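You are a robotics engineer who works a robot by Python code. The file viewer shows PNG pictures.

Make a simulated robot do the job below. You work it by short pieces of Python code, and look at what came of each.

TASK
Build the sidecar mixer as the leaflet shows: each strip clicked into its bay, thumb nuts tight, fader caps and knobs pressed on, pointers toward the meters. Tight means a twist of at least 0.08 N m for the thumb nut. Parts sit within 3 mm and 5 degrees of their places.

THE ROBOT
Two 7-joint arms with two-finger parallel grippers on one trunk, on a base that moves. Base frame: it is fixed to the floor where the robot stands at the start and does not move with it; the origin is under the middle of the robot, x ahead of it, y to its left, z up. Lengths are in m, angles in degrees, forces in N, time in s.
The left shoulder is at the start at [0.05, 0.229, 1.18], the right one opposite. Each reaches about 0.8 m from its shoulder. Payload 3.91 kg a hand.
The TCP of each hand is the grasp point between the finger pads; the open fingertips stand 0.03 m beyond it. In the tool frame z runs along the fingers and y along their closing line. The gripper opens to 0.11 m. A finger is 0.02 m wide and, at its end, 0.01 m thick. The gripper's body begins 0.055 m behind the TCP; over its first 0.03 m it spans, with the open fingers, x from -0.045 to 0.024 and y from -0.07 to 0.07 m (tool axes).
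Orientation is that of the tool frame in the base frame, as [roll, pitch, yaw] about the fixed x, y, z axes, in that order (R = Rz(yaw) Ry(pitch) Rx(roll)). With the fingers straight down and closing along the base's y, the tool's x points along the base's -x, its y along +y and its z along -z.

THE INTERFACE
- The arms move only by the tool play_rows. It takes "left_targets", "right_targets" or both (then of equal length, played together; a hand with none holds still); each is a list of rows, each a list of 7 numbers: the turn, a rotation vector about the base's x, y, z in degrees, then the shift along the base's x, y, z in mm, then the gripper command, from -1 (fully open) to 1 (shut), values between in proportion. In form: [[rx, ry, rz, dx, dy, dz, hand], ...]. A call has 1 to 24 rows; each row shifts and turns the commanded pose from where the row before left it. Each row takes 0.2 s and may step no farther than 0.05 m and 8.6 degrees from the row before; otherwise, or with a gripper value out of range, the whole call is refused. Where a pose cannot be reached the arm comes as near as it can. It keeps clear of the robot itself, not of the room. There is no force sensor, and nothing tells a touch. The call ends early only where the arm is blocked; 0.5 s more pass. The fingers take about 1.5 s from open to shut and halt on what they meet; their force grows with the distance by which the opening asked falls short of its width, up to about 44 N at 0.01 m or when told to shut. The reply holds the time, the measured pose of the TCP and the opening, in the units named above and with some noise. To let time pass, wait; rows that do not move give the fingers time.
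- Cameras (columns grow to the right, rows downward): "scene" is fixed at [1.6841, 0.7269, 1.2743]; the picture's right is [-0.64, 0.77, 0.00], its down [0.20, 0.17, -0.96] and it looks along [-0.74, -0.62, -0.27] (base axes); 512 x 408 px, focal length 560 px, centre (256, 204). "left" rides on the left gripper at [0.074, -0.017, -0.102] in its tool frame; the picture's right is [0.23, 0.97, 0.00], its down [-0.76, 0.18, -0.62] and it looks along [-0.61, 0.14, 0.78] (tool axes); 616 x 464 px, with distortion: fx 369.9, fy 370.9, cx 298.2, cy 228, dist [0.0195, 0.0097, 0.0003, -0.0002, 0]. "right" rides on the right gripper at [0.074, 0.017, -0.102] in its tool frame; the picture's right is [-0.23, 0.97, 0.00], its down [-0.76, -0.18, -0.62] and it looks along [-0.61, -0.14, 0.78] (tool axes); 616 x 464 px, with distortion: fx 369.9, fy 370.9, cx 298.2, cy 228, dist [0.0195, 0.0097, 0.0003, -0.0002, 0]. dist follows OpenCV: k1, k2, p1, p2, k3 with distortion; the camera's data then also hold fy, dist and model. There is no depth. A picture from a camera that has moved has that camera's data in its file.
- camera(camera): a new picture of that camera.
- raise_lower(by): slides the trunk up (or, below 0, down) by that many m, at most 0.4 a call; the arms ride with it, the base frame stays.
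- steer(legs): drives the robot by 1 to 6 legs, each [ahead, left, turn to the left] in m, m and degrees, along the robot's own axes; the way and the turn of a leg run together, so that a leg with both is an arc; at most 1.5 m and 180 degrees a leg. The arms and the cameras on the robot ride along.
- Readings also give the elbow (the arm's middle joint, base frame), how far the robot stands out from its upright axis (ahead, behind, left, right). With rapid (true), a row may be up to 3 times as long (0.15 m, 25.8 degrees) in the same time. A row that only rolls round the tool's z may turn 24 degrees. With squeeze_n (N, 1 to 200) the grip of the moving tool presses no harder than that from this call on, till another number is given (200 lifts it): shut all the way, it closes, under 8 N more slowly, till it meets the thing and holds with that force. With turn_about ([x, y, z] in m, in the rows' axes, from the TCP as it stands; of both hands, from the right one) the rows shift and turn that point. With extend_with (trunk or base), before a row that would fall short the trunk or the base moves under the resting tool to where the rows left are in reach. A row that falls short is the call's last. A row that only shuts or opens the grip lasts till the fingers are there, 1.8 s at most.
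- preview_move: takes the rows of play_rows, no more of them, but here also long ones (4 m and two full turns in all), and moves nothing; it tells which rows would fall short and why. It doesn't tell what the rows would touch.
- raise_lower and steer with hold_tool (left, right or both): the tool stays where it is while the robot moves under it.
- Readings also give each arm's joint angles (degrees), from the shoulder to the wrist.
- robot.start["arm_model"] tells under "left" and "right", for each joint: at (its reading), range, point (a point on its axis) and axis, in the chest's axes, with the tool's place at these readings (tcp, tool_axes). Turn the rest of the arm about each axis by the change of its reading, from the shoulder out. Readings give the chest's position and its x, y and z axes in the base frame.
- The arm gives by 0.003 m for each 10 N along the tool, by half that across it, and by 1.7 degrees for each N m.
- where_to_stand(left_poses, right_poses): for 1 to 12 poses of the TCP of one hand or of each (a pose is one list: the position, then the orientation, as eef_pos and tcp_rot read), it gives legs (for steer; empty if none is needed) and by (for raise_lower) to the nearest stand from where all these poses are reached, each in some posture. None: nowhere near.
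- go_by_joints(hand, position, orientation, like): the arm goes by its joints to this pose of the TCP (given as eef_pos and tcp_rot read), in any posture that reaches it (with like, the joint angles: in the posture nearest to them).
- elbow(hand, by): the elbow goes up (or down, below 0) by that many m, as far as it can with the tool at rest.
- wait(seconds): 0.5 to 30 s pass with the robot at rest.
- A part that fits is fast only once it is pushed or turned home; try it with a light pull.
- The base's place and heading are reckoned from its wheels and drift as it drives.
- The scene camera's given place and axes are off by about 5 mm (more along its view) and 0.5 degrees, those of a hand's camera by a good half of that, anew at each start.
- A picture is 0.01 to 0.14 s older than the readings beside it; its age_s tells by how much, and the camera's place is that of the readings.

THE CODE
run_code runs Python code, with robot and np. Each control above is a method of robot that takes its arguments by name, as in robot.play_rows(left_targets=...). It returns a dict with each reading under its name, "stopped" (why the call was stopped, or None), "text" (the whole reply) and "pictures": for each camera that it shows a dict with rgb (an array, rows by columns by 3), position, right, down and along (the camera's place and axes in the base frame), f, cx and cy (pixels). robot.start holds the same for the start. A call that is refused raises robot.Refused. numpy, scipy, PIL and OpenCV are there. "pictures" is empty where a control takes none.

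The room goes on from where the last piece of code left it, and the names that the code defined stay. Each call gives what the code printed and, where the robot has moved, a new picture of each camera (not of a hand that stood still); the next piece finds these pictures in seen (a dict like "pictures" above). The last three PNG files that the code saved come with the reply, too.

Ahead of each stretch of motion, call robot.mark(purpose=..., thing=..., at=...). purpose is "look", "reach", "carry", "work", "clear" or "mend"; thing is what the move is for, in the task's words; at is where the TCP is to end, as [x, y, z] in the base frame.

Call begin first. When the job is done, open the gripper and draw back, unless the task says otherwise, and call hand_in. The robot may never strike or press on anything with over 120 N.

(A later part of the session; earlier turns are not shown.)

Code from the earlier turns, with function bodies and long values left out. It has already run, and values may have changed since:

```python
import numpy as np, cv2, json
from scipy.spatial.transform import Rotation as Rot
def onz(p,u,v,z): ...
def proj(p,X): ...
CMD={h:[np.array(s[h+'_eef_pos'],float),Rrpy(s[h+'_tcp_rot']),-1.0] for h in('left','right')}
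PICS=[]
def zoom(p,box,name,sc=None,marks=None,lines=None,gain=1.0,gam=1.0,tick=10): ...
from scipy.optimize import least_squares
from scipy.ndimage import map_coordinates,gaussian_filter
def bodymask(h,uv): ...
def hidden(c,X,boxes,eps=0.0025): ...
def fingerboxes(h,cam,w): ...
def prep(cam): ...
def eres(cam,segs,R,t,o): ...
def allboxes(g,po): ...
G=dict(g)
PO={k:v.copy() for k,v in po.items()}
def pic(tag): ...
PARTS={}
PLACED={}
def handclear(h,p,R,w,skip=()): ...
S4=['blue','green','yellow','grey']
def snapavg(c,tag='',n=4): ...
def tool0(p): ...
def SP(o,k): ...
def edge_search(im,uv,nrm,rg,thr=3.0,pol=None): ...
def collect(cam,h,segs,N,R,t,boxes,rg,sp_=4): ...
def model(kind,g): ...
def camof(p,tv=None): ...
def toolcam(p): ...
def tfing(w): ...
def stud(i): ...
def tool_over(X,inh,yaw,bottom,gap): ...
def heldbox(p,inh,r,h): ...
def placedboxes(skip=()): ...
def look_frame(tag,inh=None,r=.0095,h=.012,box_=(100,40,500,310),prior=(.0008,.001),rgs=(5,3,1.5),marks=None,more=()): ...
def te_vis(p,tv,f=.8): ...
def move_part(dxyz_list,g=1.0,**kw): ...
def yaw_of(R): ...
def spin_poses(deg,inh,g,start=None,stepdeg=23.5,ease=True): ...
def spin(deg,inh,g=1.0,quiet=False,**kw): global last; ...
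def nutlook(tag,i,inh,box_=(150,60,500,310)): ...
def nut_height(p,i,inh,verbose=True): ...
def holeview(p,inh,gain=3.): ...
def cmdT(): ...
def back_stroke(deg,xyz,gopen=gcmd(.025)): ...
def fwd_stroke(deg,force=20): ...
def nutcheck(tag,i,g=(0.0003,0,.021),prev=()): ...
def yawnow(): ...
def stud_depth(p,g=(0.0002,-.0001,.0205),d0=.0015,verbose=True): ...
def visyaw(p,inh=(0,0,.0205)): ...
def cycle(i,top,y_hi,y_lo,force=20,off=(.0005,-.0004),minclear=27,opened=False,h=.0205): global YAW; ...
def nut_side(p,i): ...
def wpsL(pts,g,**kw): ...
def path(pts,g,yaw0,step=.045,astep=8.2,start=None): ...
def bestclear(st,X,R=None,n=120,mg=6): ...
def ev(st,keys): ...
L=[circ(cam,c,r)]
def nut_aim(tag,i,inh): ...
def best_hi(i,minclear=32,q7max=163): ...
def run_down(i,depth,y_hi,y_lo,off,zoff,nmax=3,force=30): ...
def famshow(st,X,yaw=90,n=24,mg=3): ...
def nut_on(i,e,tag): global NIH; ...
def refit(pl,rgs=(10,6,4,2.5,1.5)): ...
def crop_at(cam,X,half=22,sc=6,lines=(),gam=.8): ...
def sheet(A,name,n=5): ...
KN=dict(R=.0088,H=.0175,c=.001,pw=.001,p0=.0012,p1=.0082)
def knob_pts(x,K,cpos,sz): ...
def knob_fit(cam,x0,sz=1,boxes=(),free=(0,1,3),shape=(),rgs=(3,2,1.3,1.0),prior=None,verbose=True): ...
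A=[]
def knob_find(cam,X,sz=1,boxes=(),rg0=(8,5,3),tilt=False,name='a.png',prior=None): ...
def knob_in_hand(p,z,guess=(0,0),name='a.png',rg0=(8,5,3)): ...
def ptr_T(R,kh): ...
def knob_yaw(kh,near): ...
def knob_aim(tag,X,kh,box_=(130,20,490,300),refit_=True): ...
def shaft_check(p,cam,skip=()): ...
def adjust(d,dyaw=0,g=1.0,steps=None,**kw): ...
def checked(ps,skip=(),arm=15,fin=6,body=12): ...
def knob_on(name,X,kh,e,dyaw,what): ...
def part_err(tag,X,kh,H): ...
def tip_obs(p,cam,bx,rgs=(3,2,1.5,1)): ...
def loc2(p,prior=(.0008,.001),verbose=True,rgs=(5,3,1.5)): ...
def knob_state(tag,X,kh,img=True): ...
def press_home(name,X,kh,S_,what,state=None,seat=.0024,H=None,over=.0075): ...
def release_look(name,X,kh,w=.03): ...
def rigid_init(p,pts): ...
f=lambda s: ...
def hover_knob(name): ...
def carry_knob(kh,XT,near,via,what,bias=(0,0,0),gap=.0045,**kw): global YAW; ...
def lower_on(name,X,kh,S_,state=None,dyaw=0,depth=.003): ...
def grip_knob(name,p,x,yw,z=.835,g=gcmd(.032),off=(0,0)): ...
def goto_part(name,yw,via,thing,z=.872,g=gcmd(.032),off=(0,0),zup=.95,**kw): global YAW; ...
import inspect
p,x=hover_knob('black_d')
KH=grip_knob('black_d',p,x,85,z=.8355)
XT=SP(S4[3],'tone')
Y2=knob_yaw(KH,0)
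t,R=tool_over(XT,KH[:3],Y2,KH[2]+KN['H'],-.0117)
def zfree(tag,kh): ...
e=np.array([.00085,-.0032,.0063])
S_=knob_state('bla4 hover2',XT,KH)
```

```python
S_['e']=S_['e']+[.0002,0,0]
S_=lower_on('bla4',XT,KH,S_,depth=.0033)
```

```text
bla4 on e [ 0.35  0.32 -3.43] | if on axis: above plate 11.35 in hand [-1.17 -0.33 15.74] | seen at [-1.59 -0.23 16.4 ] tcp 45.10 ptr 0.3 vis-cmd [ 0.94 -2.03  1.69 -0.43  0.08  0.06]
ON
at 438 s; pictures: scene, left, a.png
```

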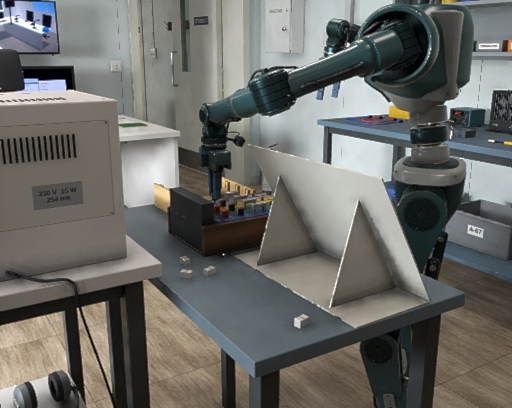

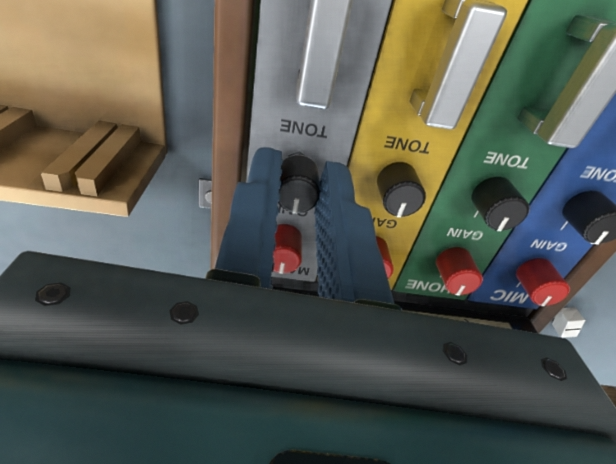

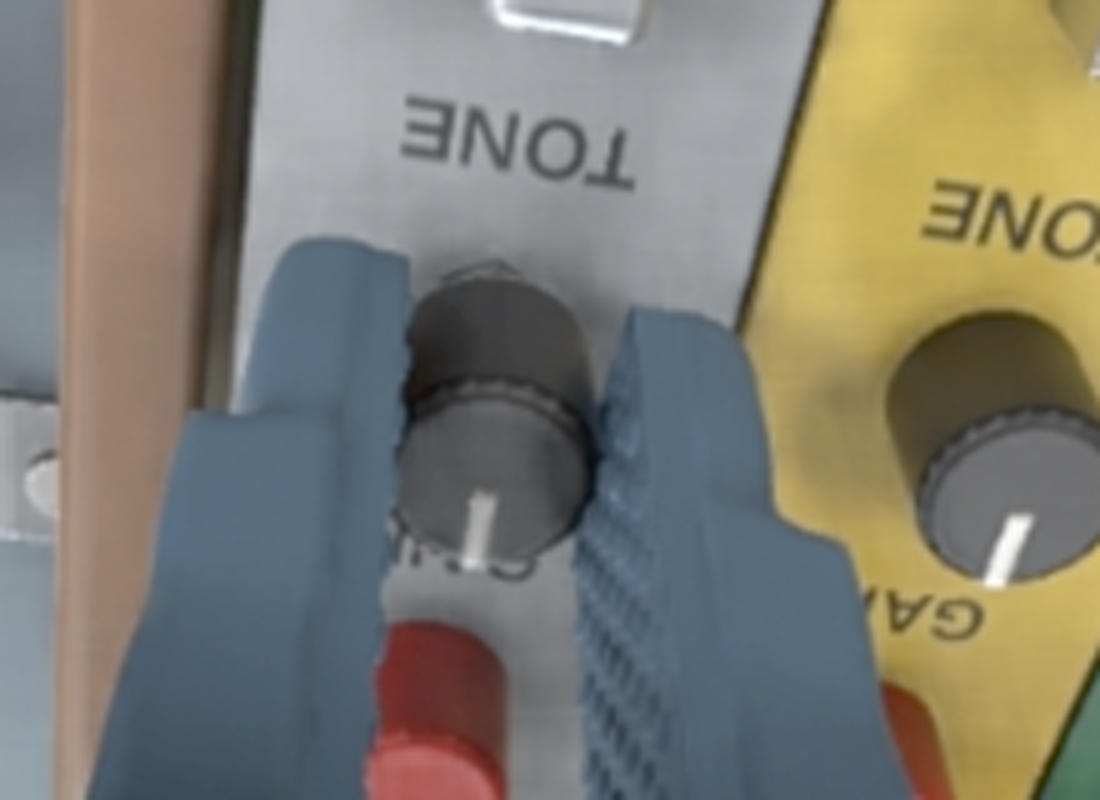

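```python
r_=press_home('bla4',XT,KH,S_,'black knob (TONE) of the grey strip')
```

```text
bla4 pressed e [  0.21  -0.05 -11.55] | if on axis: above plate 2.95 in hand [-1.14 -0.27 16.03] | seen at [-1.38 -0.22 16.4 ] tcp 36.97 ptr -0.5 vis-cmd [ 1.15 -2.37  9.36 -0.33  0.09  0.1 ]
bla4 pulled e [  0.05   0.12 -11.15] | if on axis: above plate 3.19 in hand [-1.25 -0.26 16.19] | seen at [-1.38 -0.23 16.4 ] tcp 37.38 ptr -0.2 vis-cmd [ 1.05 -2.12 -0.49 -0.43  0.18  0.04]
HOME
at 439 s; pictures: scene, left, a.png
```

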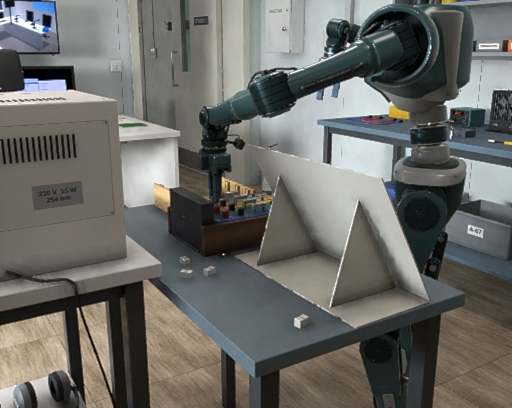

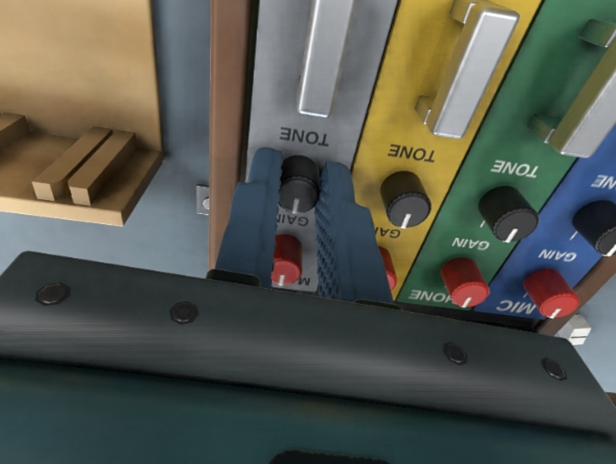

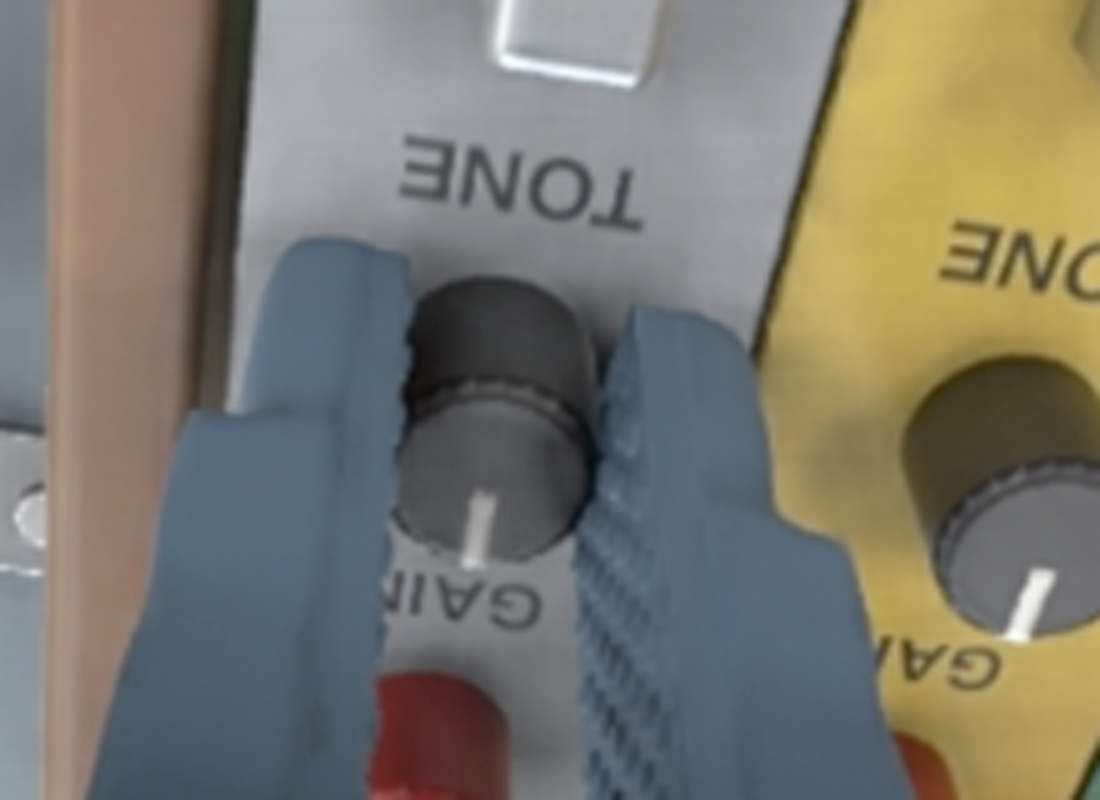

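```python
robot.mark(purpose='clear',thing='black knob (TONE) of the grey strip',at=list(CMD['left'][0]))
release_look('bla4',XT,KH,w=.027)
YAW=yaw_of(cmdT()[1]);print('YAW',YAW)
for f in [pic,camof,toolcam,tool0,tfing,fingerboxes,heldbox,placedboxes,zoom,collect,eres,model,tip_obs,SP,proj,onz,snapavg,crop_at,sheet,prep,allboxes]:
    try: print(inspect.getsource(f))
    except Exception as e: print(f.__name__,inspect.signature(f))
print(G)
```

```text
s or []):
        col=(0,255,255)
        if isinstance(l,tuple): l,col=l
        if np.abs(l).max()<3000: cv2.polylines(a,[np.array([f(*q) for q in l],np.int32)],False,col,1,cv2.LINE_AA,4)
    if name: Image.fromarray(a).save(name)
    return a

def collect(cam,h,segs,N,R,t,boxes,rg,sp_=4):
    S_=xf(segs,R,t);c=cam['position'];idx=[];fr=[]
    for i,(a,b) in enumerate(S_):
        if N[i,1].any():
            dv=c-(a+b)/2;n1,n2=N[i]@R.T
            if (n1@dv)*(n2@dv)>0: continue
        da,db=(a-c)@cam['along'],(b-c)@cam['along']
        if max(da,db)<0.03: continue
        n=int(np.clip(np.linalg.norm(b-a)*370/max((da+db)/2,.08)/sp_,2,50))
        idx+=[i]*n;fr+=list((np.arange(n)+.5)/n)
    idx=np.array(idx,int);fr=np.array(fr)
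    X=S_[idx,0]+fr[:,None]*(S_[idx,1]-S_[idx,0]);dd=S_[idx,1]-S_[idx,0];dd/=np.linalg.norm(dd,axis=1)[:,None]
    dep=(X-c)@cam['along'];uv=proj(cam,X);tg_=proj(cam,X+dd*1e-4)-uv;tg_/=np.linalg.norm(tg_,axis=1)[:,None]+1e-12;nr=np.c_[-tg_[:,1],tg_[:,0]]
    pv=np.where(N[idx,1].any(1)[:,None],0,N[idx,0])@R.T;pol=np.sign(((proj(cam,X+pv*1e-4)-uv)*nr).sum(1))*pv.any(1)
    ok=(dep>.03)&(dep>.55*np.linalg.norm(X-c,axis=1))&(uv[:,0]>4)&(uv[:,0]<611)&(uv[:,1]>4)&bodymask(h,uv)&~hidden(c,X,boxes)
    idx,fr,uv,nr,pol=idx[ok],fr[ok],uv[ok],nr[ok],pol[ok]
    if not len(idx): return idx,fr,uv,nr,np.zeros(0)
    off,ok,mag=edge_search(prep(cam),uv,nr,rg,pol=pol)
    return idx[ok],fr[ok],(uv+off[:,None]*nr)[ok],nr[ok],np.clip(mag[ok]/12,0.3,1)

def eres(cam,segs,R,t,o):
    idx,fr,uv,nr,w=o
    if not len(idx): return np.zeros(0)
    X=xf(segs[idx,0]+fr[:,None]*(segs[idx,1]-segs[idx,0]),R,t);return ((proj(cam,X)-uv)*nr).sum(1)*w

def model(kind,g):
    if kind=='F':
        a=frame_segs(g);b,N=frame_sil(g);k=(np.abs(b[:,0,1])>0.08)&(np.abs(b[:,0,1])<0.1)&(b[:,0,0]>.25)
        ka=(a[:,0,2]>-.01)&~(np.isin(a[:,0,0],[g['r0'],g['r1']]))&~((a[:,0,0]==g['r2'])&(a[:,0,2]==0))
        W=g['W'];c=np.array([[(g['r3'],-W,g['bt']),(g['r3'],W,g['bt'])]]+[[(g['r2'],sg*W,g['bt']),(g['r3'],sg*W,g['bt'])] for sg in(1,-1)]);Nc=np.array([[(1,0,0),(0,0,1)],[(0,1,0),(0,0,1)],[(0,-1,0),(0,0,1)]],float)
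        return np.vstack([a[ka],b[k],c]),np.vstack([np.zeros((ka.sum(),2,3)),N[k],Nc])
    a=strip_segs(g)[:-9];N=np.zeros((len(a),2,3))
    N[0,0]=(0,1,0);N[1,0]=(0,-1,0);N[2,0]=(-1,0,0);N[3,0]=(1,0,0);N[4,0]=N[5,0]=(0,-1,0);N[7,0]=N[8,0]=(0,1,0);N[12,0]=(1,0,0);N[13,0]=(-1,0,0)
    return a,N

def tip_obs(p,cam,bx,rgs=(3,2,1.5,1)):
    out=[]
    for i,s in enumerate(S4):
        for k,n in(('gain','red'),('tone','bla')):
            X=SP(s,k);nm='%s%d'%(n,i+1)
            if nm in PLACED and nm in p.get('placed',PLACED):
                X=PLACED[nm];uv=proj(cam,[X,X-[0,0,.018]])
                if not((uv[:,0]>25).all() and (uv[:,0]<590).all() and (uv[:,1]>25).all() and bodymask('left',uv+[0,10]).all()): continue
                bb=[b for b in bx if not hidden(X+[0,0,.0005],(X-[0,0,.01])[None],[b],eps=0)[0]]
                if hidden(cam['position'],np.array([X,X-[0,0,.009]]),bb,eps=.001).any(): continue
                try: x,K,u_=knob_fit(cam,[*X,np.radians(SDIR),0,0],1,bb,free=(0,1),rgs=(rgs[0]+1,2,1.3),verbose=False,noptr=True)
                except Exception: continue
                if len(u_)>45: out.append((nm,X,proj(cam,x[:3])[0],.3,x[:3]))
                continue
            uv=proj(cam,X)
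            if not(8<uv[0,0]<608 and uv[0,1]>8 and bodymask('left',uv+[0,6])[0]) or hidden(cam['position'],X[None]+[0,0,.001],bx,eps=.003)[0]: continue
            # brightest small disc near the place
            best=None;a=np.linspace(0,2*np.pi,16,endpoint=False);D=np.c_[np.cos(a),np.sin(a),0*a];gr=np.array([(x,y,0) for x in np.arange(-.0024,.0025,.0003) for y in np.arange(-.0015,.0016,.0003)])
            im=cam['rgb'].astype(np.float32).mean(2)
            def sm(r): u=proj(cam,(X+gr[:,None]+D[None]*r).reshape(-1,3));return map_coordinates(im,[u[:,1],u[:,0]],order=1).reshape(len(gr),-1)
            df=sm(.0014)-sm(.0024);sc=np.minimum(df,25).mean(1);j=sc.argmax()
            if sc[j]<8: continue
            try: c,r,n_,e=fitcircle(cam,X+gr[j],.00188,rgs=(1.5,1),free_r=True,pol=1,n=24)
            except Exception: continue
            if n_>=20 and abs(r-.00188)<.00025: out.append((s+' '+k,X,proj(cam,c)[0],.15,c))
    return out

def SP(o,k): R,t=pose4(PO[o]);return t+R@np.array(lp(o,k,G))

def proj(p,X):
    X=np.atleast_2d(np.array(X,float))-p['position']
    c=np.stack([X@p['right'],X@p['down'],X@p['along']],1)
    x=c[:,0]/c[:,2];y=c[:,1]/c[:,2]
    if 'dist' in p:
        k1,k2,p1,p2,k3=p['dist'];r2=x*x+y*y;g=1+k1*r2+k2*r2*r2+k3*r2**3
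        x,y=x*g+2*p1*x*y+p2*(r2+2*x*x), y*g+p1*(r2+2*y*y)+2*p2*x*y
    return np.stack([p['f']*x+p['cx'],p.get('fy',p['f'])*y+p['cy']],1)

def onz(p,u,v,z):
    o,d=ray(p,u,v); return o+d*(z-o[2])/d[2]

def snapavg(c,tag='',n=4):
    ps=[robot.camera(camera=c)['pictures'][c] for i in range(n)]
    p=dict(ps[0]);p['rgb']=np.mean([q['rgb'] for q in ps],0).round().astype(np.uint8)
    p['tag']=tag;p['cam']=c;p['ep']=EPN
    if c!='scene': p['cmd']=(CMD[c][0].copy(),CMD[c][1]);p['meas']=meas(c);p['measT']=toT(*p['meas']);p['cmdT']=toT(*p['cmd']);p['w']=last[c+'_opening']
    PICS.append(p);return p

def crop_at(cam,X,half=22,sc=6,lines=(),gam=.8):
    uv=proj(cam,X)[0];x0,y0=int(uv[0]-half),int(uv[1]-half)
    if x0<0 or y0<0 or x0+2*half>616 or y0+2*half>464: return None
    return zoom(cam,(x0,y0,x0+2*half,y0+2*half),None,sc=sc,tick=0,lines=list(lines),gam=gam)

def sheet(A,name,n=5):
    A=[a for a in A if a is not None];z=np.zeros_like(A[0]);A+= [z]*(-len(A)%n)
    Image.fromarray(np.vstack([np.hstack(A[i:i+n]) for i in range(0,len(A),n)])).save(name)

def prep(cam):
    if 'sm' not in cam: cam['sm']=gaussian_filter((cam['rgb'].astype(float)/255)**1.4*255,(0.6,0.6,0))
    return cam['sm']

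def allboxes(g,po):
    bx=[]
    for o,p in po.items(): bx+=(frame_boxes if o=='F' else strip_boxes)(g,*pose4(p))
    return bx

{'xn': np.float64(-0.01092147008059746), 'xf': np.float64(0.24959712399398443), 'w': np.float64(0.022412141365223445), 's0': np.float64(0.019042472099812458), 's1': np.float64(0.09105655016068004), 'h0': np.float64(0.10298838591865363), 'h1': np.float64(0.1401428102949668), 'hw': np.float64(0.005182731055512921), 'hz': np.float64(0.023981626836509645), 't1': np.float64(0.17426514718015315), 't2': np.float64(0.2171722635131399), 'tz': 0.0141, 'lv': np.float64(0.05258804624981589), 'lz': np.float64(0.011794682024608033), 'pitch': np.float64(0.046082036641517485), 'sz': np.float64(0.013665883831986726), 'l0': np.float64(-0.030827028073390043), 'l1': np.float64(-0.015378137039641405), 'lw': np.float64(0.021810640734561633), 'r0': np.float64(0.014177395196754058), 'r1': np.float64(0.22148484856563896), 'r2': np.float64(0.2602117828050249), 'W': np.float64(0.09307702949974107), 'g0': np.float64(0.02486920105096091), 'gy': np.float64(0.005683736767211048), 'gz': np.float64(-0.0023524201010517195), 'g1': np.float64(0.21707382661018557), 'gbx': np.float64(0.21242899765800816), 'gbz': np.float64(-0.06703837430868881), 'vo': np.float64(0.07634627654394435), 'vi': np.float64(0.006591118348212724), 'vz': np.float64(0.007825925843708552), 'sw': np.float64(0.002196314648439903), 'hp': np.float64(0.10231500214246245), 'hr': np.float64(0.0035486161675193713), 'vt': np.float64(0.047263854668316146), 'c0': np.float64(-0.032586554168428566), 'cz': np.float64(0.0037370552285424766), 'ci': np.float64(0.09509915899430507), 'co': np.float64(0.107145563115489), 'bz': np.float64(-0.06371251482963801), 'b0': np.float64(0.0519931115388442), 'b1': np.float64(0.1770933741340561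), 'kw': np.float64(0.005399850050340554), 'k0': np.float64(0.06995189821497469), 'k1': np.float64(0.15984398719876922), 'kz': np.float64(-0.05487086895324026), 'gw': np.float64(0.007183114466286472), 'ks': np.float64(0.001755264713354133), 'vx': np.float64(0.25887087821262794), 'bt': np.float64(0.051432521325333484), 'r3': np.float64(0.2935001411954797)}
at 440 s; pictures: scene, left, b.png
```

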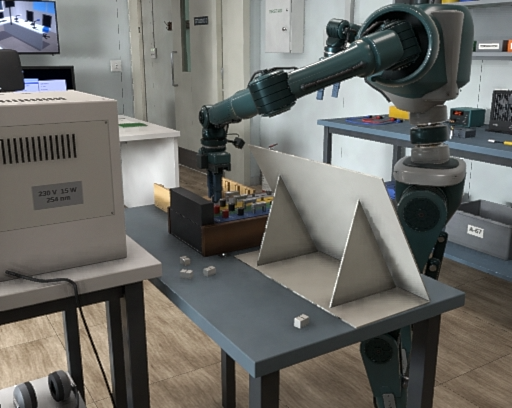

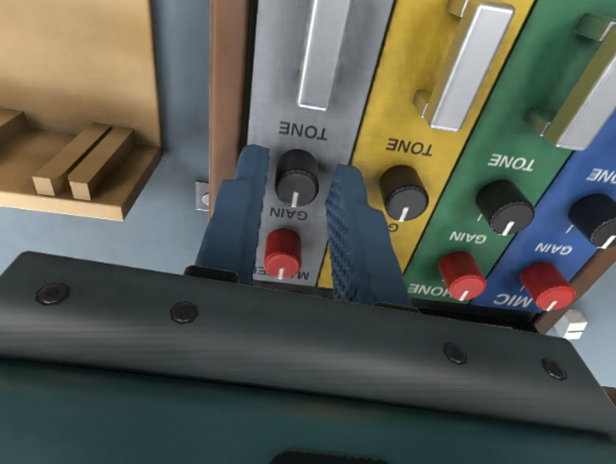

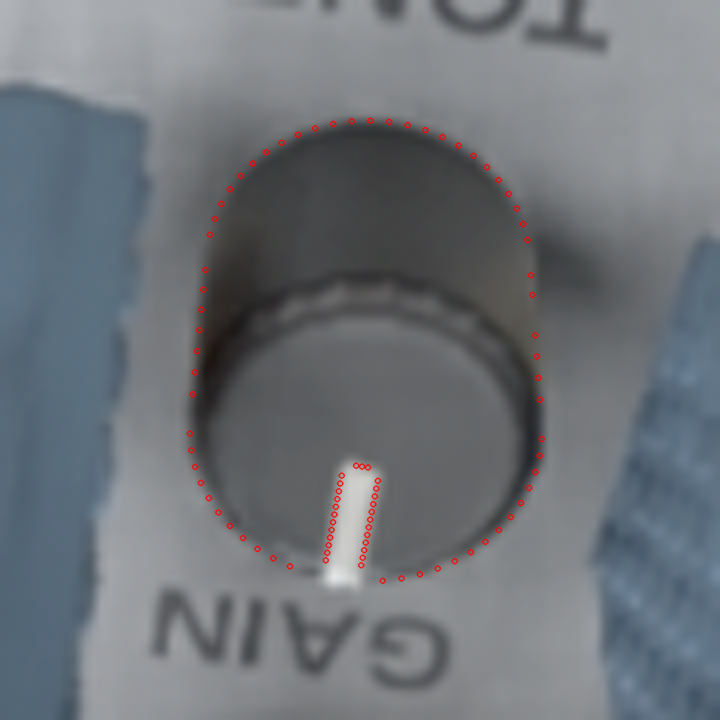

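```python
print(PLACED.keys())
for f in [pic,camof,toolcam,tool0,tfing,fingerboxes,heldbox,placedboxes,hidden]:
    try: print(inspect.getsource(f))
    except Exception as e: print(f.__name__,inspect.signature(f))
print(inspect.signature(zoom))
print([ (i,p['tag'],p['ep']) for i,p in enumerate(PICS) if p['cam']=='left' and p['ep']>=4])
A=[];L=[]
for i,p in enumerate(PICS):
    if p['cam']!='left' or p['ep']<4: continue
    cam=camof(p)
    for k in ['cap_a','cap_b','cap_c','cap_d']:
        X=PARTS[k]-[0,0,.007];d=np.linalg.norm(X-cam['position'])
        if d<.22 and (X-cam['position'])@cam['along']>.05:
            uv=proj(cam,X)
            if bodymask('left',uv+[0,25])[0]:
                a=crop_at(cam,X,half=50,sc=3,gam=1.2)
                if a is not None: A.append(a);L.append((i,p['tag'],k,round(d,3)))
print(L);sheet(A[:20],'a.png',5)
```

```text
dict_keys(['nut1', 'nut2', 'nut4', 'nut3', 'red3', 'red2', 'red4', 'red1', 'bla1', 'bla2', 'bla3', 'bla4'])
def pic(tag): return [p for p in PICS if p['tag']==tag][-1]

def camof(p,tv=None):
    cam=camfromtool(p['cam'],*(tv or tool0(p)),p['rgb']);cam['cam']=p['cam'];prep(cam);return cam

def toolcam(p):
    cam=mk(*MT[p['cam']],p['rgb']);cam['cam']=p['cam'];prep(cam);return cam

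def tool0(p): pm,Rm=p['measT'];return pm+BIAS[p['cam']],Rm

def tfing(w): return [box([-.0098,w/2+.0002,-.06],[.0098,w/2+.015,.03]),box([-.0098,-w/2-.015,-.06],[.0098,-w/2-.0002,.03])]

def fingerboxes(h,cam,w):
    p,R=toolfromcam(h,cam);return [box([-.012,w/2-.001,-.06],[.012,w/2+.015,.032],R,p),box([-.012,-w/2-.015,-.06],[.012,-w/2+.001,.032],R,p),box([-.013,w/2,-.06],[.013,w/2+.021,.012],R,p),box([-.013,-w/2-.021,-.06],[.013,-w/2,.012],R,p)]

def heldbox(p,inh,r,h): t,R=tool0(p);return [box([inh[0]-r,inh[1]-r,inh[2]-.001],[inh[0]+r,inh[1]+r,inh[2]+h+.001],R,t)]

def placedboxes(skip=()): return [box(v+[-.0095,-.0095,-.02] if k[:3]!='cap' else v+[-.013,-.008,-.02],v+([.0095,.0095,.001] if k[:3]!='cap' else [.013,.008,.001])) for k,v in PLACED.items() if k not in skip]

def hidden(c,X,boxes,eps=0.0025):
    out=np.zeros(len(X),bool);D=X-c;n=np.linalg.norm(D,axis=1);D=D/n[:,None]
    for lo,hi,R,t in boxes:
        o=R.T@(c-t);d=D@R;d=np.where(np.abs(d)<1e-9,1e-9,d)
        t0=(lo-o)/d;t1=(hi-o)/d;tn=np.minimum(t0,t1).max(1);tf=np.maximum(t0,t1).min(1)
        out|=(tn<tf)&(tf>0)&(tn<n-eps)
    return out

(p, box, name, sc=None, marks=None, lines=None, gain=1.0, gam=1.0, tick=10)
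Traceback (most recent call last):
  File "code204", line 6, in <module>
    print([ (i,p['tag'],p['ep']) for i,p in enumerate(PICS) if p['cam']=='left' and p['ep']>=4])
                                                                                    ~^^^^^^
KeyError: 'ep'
at 440 s; pictures: none, as the robot has not moved
```

```python
PL=[(i,p) for i,p in enumerate(PICS) if p.get('cam')=='left' and p.get('ep',0)>=4]
print([(i,p['tag']) for i,p in PL])
A=[];L=[]
for i,p in PL:
    cam=camof(p)
    for k in ['cap_a','cap_b','cap_c','cap_d']:
        X=PARTS[k]-[0,0,.007];d=np.linalg.norm(X-cam['position'])
        if d<.24 and (X-cam['position'])@cam['along']>.05:
            uv=proj(cam,X)
            if 0<uv[0,0]<616 and 0<uv[0,1]<430 and bodymask('left',uv+[0,25])[0]:
                a=crop_at(cam,X,half=45,sc=3,gam=1.2)
                if a is not None: A.append(a);L.append((i,p['tag'],k,round(d,3)))
print(L);sheet(A[:20],'a.png',5)
```

```text
[(150, 'B0'), (151, 'red_a hover'), (152, 'red_a gripped'), (153, 'red4 hover'), (154, 'red4 on'), (155, 'red4 pressed'), (156, 'red4 pulled'), (157, 'red4 set'), (158, 'red_b hover'), (159, 'red_b gripped'), (160, 'red1 hover'), (161, 'red1 on'), (162, 'red1 pressed'), (163, 'red1 pulled'), (164, 'red1 set'), (165, 'black_b hover'), (166, 'black_b gripped'), (167, 'bla1 hover'), (168, 'bla1 hover'), (169, 'bla1 on'), (170, 'bla1 on2'), (171, 'bla1 on3'), (172, 'bla1 pressed'), (173, 'bla1 pulled'), (174, 'bla1 set'), (175, 'black_c hover'), (176, 'black_c gripped'), (177, 'bla2 hover'), (178, 'bla2 hover2'), (179, 'bla2 on'), (180, 'bla2 on2'), (181, 'bla2 pressed'), (182, 'bla2 pulled'), (183, 'bla2 set'), (184, 'black_a hover'), (185, 'black_a gripped'), (186, 'bla3 hover'), (187, 'bla3 on'), (188, 'bla3 pressed'), (189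, 'bla3 pulled'), (190, 'bla3 set'), (191, 'black_d hover'), (192, 'black_d gripped'), (193, 'bla4 hover'), (194, 'bla4 hover2'), (195, 'bla4 on'), (196, 'bla4 pressed'), (197, 'bla4 pulled'), (198, 'bla4 set')]
[(151, 'red_a hover', 'cap_c', np.float64(0.195)), (152, 'red_a gripped', 'cap_c', np.float64(0.161)), (158, 'red_b hover', 'cap_c', np.float64(0.203)), (159, 'red_b gripped', 'cap_c', np.float64(0.169)), (191, 'black_d hover', 'cap_d', np.float64(0.206)), (192, 'black_d gripped', 'cap_d', np.float64(0.175))]
at 440 s; pictures: a.png
```

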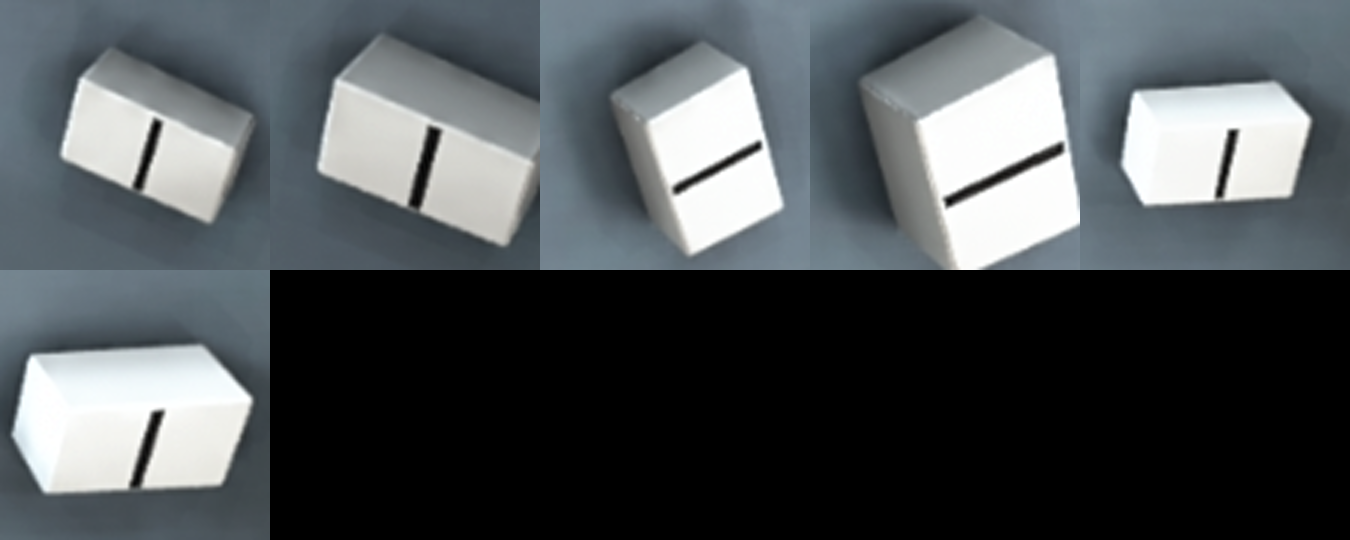

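```python
CP=dict(L=.024,W=.014,H=.0145,lw=.0016,ll=.0125)
def cap_pose(x,sz):
    R=Rot.from_rotvec([x[4],x[5],0]).as_matrix()@Rot.from_euler('z',x[3]).as_matrix()@np.diag([1,sz,sz]);return R,np.array(x[:3])
def cap_samples(K,c_local,sp=.0009):
    """unit description of sample points: (a,b,c) multipliers of L/2,W/2,H (kind 0) or lw/2,ll/2 (kind 1), tangent, outward dir, kind"""
    L,W,H=K['L']/2,K['W']/2,K['H'];S=[]
    vis={(0,1):c_local[0]>L,(0,-1):c_local[0]<-L,(1,1):c_local[1]>W,(1,-1):c_local[1]<-W,(2,1):c_local[2]>0,(2,-1):c_local[2]<-H}
    ext=[2*L,2*W,H]
    for ax in range(3):
        o=[k for k in range(3) if k!=ax]
        for s0 in(1,-1):
            for s1 in(1,-1):
                if vis[(o[0],s0)]==vis[(o[1],s1)]: continue
                n=max(int(ext[ax]/sp),3)
                for f in np.linspace(-1,1,n+4)[2:-2]:
                    m=np.zeros(3);m[ax]=f;m[o[0]]=s0;m[o[1]]=s1;t=np.zeros(3);t[ax]=1;out=m.copy();out[ax]=0
                    S.append((m,t,out,0))
    for s in(1,-1):
        for f in np.linspace(-.8,.8,12): S.append((np.array([s,f,1.]),np.array([0,1.,0]),np.array([s,0,0.]),1))
        for f in(-.2,.2): S.append((np.array([f,s,1.]),np.array([1.,0,0]),np.array([0,s,0.]),2))
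    return [np.array(v) for v in zip(*S)]
def cap_pts(S,K):
    m,t,o,k=S;P_=np.where((k==0)[:,None],m*[K['L']/2,K['W']/2,K['H']/2]-[0,0,K['H']/2],m*[K['lw']/2,K['ll']/2,0]);return P_
def cap_obs(cam,x,sz,K,boxes,rg,line=True,bright=True):
    R,t=cap_pose(x,sz);S=cap_samples(K,R.T@(cam['position']-t));X=cap_pts(S,K)@R.T+t;uv=proj(cam,X)
    tg=proj(cam,X+S[1]@R.T*1e-4)-uv;tg/=np.linalg.norm(tg,axis=1)[:,None];nr=np.c_[-tg[:,1],tg[:,0]]
    ctr=proj(cam,t+R@[0,0,-K['H']/2])[0];ov=np.where((S[3]==0)[:,None],uv-ctr,proj(cam,X+S[2]@R.T*1e-4)-uv);nr*=np.sign((ov*nr).sum(1))[:,None]
    ok=(uv[:,0]>5)&(uv[:,0]<610)&(uv[:,1]>5)&bodymask('left',uv)&~hidden(cam['position'],X,boxes,eps=.0003)
    if not line: ok&=S[3]==0
    # polarity: +1 = darker along the normal
    pol=np.where(S[3]==0,1. if bright else 0.,-1.)
    off,o2,mag=edge_search(prep(cam),uv,nr,rg,pol=pol);ok&=o2&(mag>(8 if bright else 4))
    return [s[ok] for s in S],(uv+off[:,None]*nr)[ok],nr[ok]
def cap_res(cam,x,sz,K,ob):
    R,t=cap_pose(x,sz);return ((proj(cam,cap_pts(ob[0],K)@R.T+t)-ob[1])*ob[2]).sum(1)*np.array([1,1.5,.7])[ob[0][3]]
def cap_fit(cam,x0,sz=1,boxes=(),free=(0,1,3),shape=(),rgs=(6,4,2.5,1.5,1.0),prior=None,bright=True,verbose=True,K=None):
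    x=np.array(x0,float);K=dict(K or CP);free=list(free)
    for rg in rgs:
        ob=cap_obs(cam,x,sz,K,boxes,rg,line=rg<3.1,bright=bright)
        def un(v):
            y=x.copy();y[free]=v[:len(free)];K2=dict(K);K2.update(zip(shape,v[len(free):]));return y,K2
        def f(v):
            y,K2=un(v);r=cap_res(cam,y,sz,K2,ob)/max(.3,rg/4)
            return np.r_[r,(y-np.array(x0))[free]/np.array(prior)[free]] if prior is not None else r
        so=least_squares(f,np.r_[x[free],[K[s] for s in shape]],loss='cauchy',x_scale=np.r_[np.array([1e-3]*3+[.02]*3)[free],[1e-3]*len(shape)]);x,K=un(so.x)
    r=cap_res(cam,x,sz,K,ob)
    if verbose: print('cap',(x[:3]*1000).round(2),'ang %.1f'%np.degrees(x[3]),'tilt',np.degrees(x[4:]).round(1),{s:round(K[s]*1000,2) for s in shape},'n',np.bincount(ob[0][3],minlength=3),'med px %.2f'%np.median(np.abs(r)))
    R,t=cap_pose(x,sz);return x,K,proj(cam,cap_pts(ob[0],K)@R.T+t)
def cap_init(cam,X,z=.8142):
    """place and direction from the black line"""
    gx=np.arange(-.016,.0161,.0003);U,V=np.meshgrid(gx,gx);uv=proj(cam,np.c_[X[0]+U.ravel(),X[1]+V.ravel(),np.full(U.size,z)])
    im=map_coordinates(cam['rgb'].astype(float).mean(2),[uv[:,1],uv[:,0]],order=1,mode='nearest').reshape(U.shape).astype(np.float32)
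    bh=cv2.morphologyEx(im,cv2.MORPH_BLACKHAT,np.ones((11,11),np.uint8));k=(bh>bh.max()*.55).astype(np.uint8);n,lab,st,_=cv2.connectedComponentsWithStats(k);k=lab==1+st[1:,4].argmax()
    P_=np.c_[U[k],V[k]];c=P_.mean(0);d=np.linalg.svd(P_-c,full_matrices=False)[2][1]
    return np.r_[X[0]+c[0],X[1]+c[1],z,np.arctan2(d[1],d[0])%np.pi,0,0]
A=[]
for tag,k in [('red_a hover','cap_c'),('red_a gripped','cap_c'),('red_b hover','cap_c'),('red_b gripped','cap_c'),('black_d hover','cap_d'),('black_d gripped','cap_d')]:
    cam=camof(pic(tag));x=cap_init(cam,PARTS[k]);x,K,uv=cap_fit(cam,x,verbose=False,rgs=(4,3,2))
    print(tag,k,end=' ');x,K,uv=cap_fit(cam,x,shape=('L','W','H','lw','ll'),rgs=(2,1.5,1,1))
    u=proj(cam,x[:3]-[0,0,.007])[0].astype(int);A.append(zoom(cam,(u[0]-50,u[1]-45,u[0]+50,u[1]+45),None,sc=5,marks=uv,tick=0))
sheet(A,'a.png',3)
```

```text
red_a hover cap_c cap [ 386.29 -362.03  814.2 ] ang 16.0 tilt [0. 0.] {'L': np.float64(23.67), 'W': np.float64(13.45), 'H': np.float64(14.69), 'lw': np.float64(1.49), 'll': np.float64(12.08)} n [104  24   4] med px 0.07
red_a gripped cap_c cap [ 385.09 -362.1   814.2 ] ang 16.1 tilt [0. 0.] {'L': np.float64(23.67), 'W': np.float64(13.37), 'H': np.float64(14.83), 'lw': np.float64(1.54), 'll': np.float64(12.14)} n [107  24   4] med px 0.06
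red_b hover cap_c cap [ 385.59 -362.43  814.2 ] ang 16.0 tilt [0. 0.] {'L': np.float64(23.49), 'W': np.float64(13.7), 'H': np.float64(15.33), 'lw': np.float64(1.59), 'll': np.float64(12.3)} n [110  24   4] med px 0.07
red_b gripped cap_c cap [ 385.87 -362.22  814.2 ] ang 16.0 tilt [0. 0.] {'L': np.float64(23.39), 'W': np.float64(13.62), 'H': np.float64(15.18), 'lw': np.float64(1.63), 'll': np.float64(12.42)} n [107  24   4] med px 0.12
black_d hover cap_d cap [358.42 -67.34 814.2 ] ang 11.8 tilt [0. 0.] {'L': np.float64(23.8), 'W': np.float64(13.54), 'H': np.float64(15.18), 'lw': np.float64(1.57), 'll': np.float64(12.01)} n [114  24   4] med px 0.11
black_d gripped cap_d cap [358.36 -66.61 814.2 ] ang 11.7 tilt [0. 0.] {'L': np.float64(23.7), 'W': np.float64(13.52), 'H': np.float64(15.1), 'lw': np.float64(1.61), 'll': np.float64(12.18)} n [114  24   4] med px 0.11
at 440 s; pictures: a.png
```

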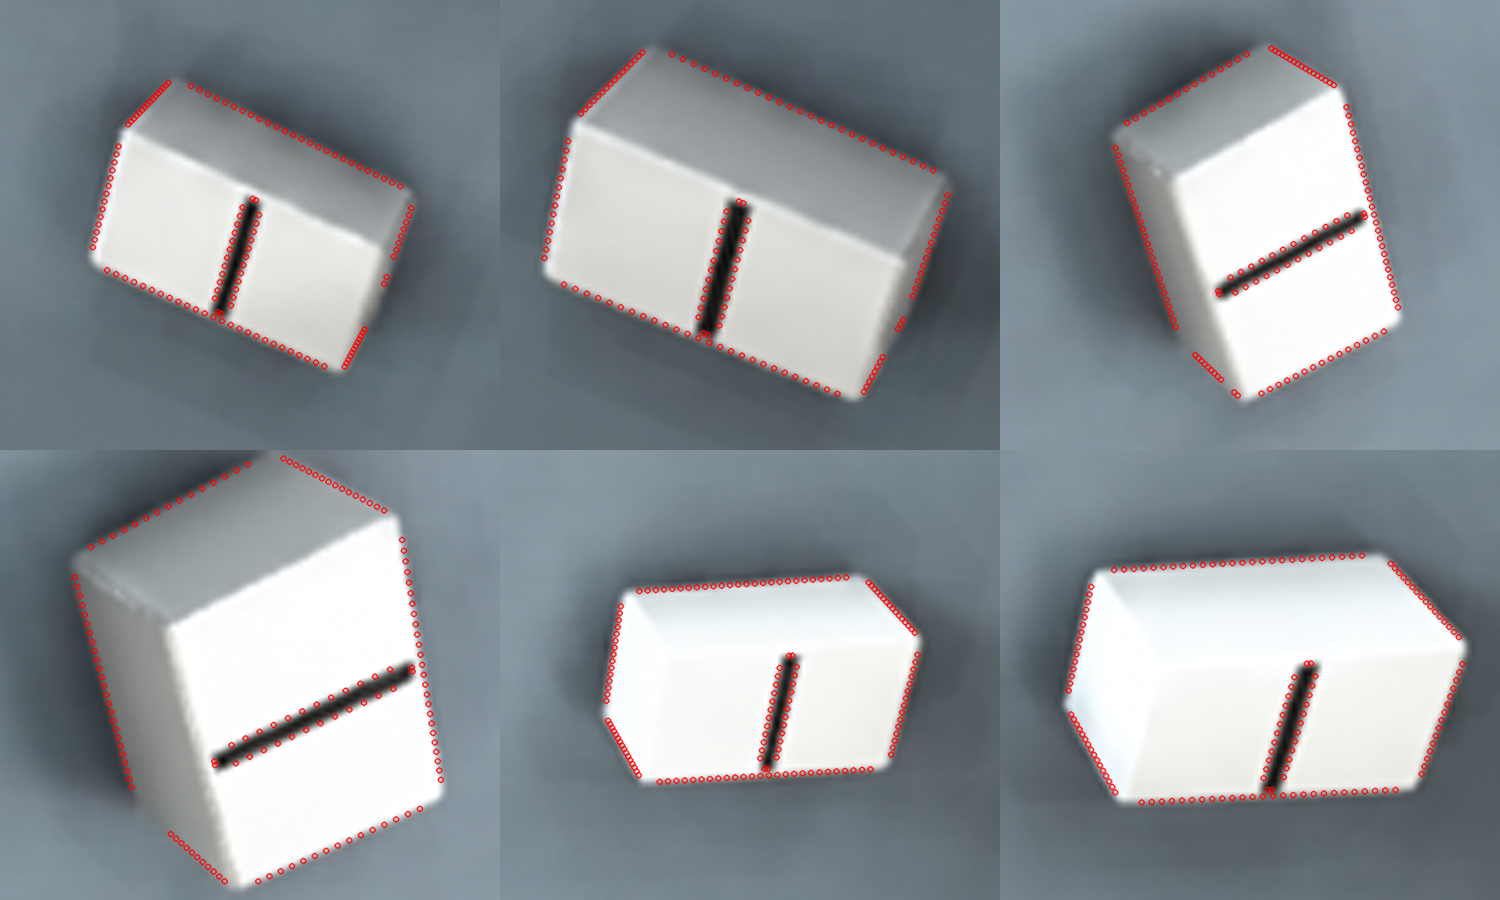

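```python
CP=dict(L=.0236,W=.0135,H=.01505,lw=.00157,ll=.0122)
CAPX={'cap_c':np.array([.3857,-.3622,.8142,np.radians(16),0,0]),'cap_d':np.array([.3584,-.067,.8142,np.radians(11.8),0,0])}
for k in ('cap_a','cap_b'):
    res=[]
    for i,p in PL:
        cam=camof(p);X=PARTS[k]-[0,0,.007];d=np.linalg.norm(X-cam['position']);uv=proj(cam,X)
        if d<.34 and (X-cam['position'])@cam['along']>.05 and 22<uv[0,0]<594 and 20<uv[0,1]<430 and bodymask('left',uv+[0,18])[0] and not hidden(cam['position'],X[None],allboxes(G,PO)+fingerboxes('left',cam,p['w']))[0]:
            try:
                x=cap_init(cam,PARTS[k]);print(k,p['tag'],round(d,3),end=' ');x,K,uv=cap_fit(cam,x,rgs=(3,2,1.3,1));res.append(x)
            except Exception as ex: print('fail',ex)
    CAPX[k]=np.median(res,0);print(k,CAPX[k][:3],np.degrees(CAPX[k][3]))
A=[];L=[]
for i,p in enumerate(PICS):
    if p.get('cam')!='left' or p.get('ep',0)<3 or 'measT' not in p: continue
    cam=camof(p)
    for s in S4:
        X=SP(s,'lev');d=np.linalg.norm(X-cam['position']);uv=proj(cam,X)
        if d<.2 and (X-cam['position'])@cam['along']>.05 and 25<uv[0,0]<590 and 25<uv[0,1]<430 and bodymask('left',uv+[0,15])[0] and not hidden(cam['position'],np.array([X+[0,0,.001]]),allboxes(G,PO)+fingerboxes('left',cam,p['w']))[0]:
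            L.append((i,p['tag'],s,round(d,3),p['ep']))
print(len(L),L)
```

```text
cap_a black_a hover 0.213 cap [ 404.01 -444.82  814.2 ] ang 91.9 tilt [0. 0.] {} n [83 24  4] med px 0.09
cap_a [ 0.404  -0.4448  0.8142] 91.93134088703704
numpy/_core/fromnumeric.py:3860: RuntimeWarning: Mean of empty slice.
  return _methods._mean(a, axis=axis, dtype=dtype,
numpy/_core/_methods.py:144: RuntimeWarning: invalid value encountered in scalar divide
  ret = ret.dtype.type(ret / rcount)
Traceback (most recent call last):
  File "code207", line 11, in <module>
    CAPX[k]=np.median(res,0);print(k,CAPX[k][:3],np.degrees(CAPX[k][3]))
                                     ~~~~~~~^^^^
IndexError: invalid index to scalar variable.
at 440 s; pictures: none, as the robot has not moved
```

```python
k='cap_b';res=[]
for i,p in PL:
    cam=camof(p);X=PARTS[k]-[0,0,.007];d=np.linalg.norm(X-cam['position']);uv=proj(cam,X)
    if (X-cam['position'])@cam['along']>.05 and 0<uv[0,0]<616 and 0<uv[0,1]<430 and bodymask('left',uv)[0]:
        print(p['tag'],round(d,3),uv.round(),hidden(cam['position'],X[None],allboxes(G,PO)+fingerboxes('left',cam,p['w']))[0])
        if d<.26:
            try: x=cap_init(cam,PARTS[k]);x,K,uv=cap_fit(cam,x,rgs=(3,2,1.3,1));res.append(x)
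            except Exception as ex: print('fail',ex)
A=[];L=[]
for i,p in enumerate(PICS):
    if p.get('cam')!='left' or p.get('ep',0)<3 or 'measT' not in p: continue
    cam=camof(p)
    for s in S4:
        X=SP(s,'lev');d=np.linalg.norm(X-cam['position']);uv=proj(cam,X)
        if d<.2 and (X-cam['position'])@cam['along']>.05 and 25<uv[0,0]<590 and 25<uv[0,1]<430 and bodymask('left',uv+[0,15])[0] and not hidden(cam['position'],np.array([X+[0,0,.001]]),allboxes(G,PO)+fingerboxes('left',cam,p['w']))[0]:
            L.append((i,p['tag'],s,float(round(d,3)),p['ep']))
print(len(L),L)
```

```text
red_a hover 0.196 [[70.  6.]] False
cap [ 435.19 -374.08  814.2 ] ang 129.0 tilt [0. 0.] {} n [59 24  4] med px 0.15
red_a gripped 0.163 [[ 0. 14.]] False
cap [ 440.51 -367.13  814.2 ] ang 134.5 tilt [0. 0.] {} n [19  0  0] med px 0.38
bla3 hover 0.427 [[535. 319.]] False
22 [(117, 'n3 hover', 'yellow', 0.163, 3), (117, 'n3 hover', 'grey', 0.188, 3), (118, 'n3 on', 'yellow', 0.157, 3), (118, 'n3 on', 'grey', 0.183, 3), (119, 'n3 thread', 'yellow', 0.153, 3), (119, 'n3 thread', 'grey', 0.179, 3), (120, 'n3_1', 'green', 0.151, 3), (120, 'n3_1', 'yellow', 0.166, 3), (121, 'n3_121', 'green', 0.149, 3), (121, 'n3_121', 'yellow', 0.165, 3), (122, 'n3_122', 'green', 0.148, 3), (122, 'n3_122', 'yellow', 0.165, 3), (123, 'n3_123', 'green', 0.147, 3), (123, 'n3_123', 'yellow', 0.163, 3), (124, 'n3_124', 'green', 0.148, 3), (124, 'n3_124', 'yellow', 0.165, 3), (125, 'n3_open', 'green', 0.148, 3), (125, 'n3_open', 'yellow', 0.165, 3), (126, 'n3_last', 'green', 0.15, 3), (126, 'n3_last', 'yellow', 0.166, 3), (127, 'n3_open2', 'green', 0.149, 3), (127, 'n3_open2', 'yellow', 0.165, 3)]
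at 440 s; pictures: none, as the robot has not moved
```

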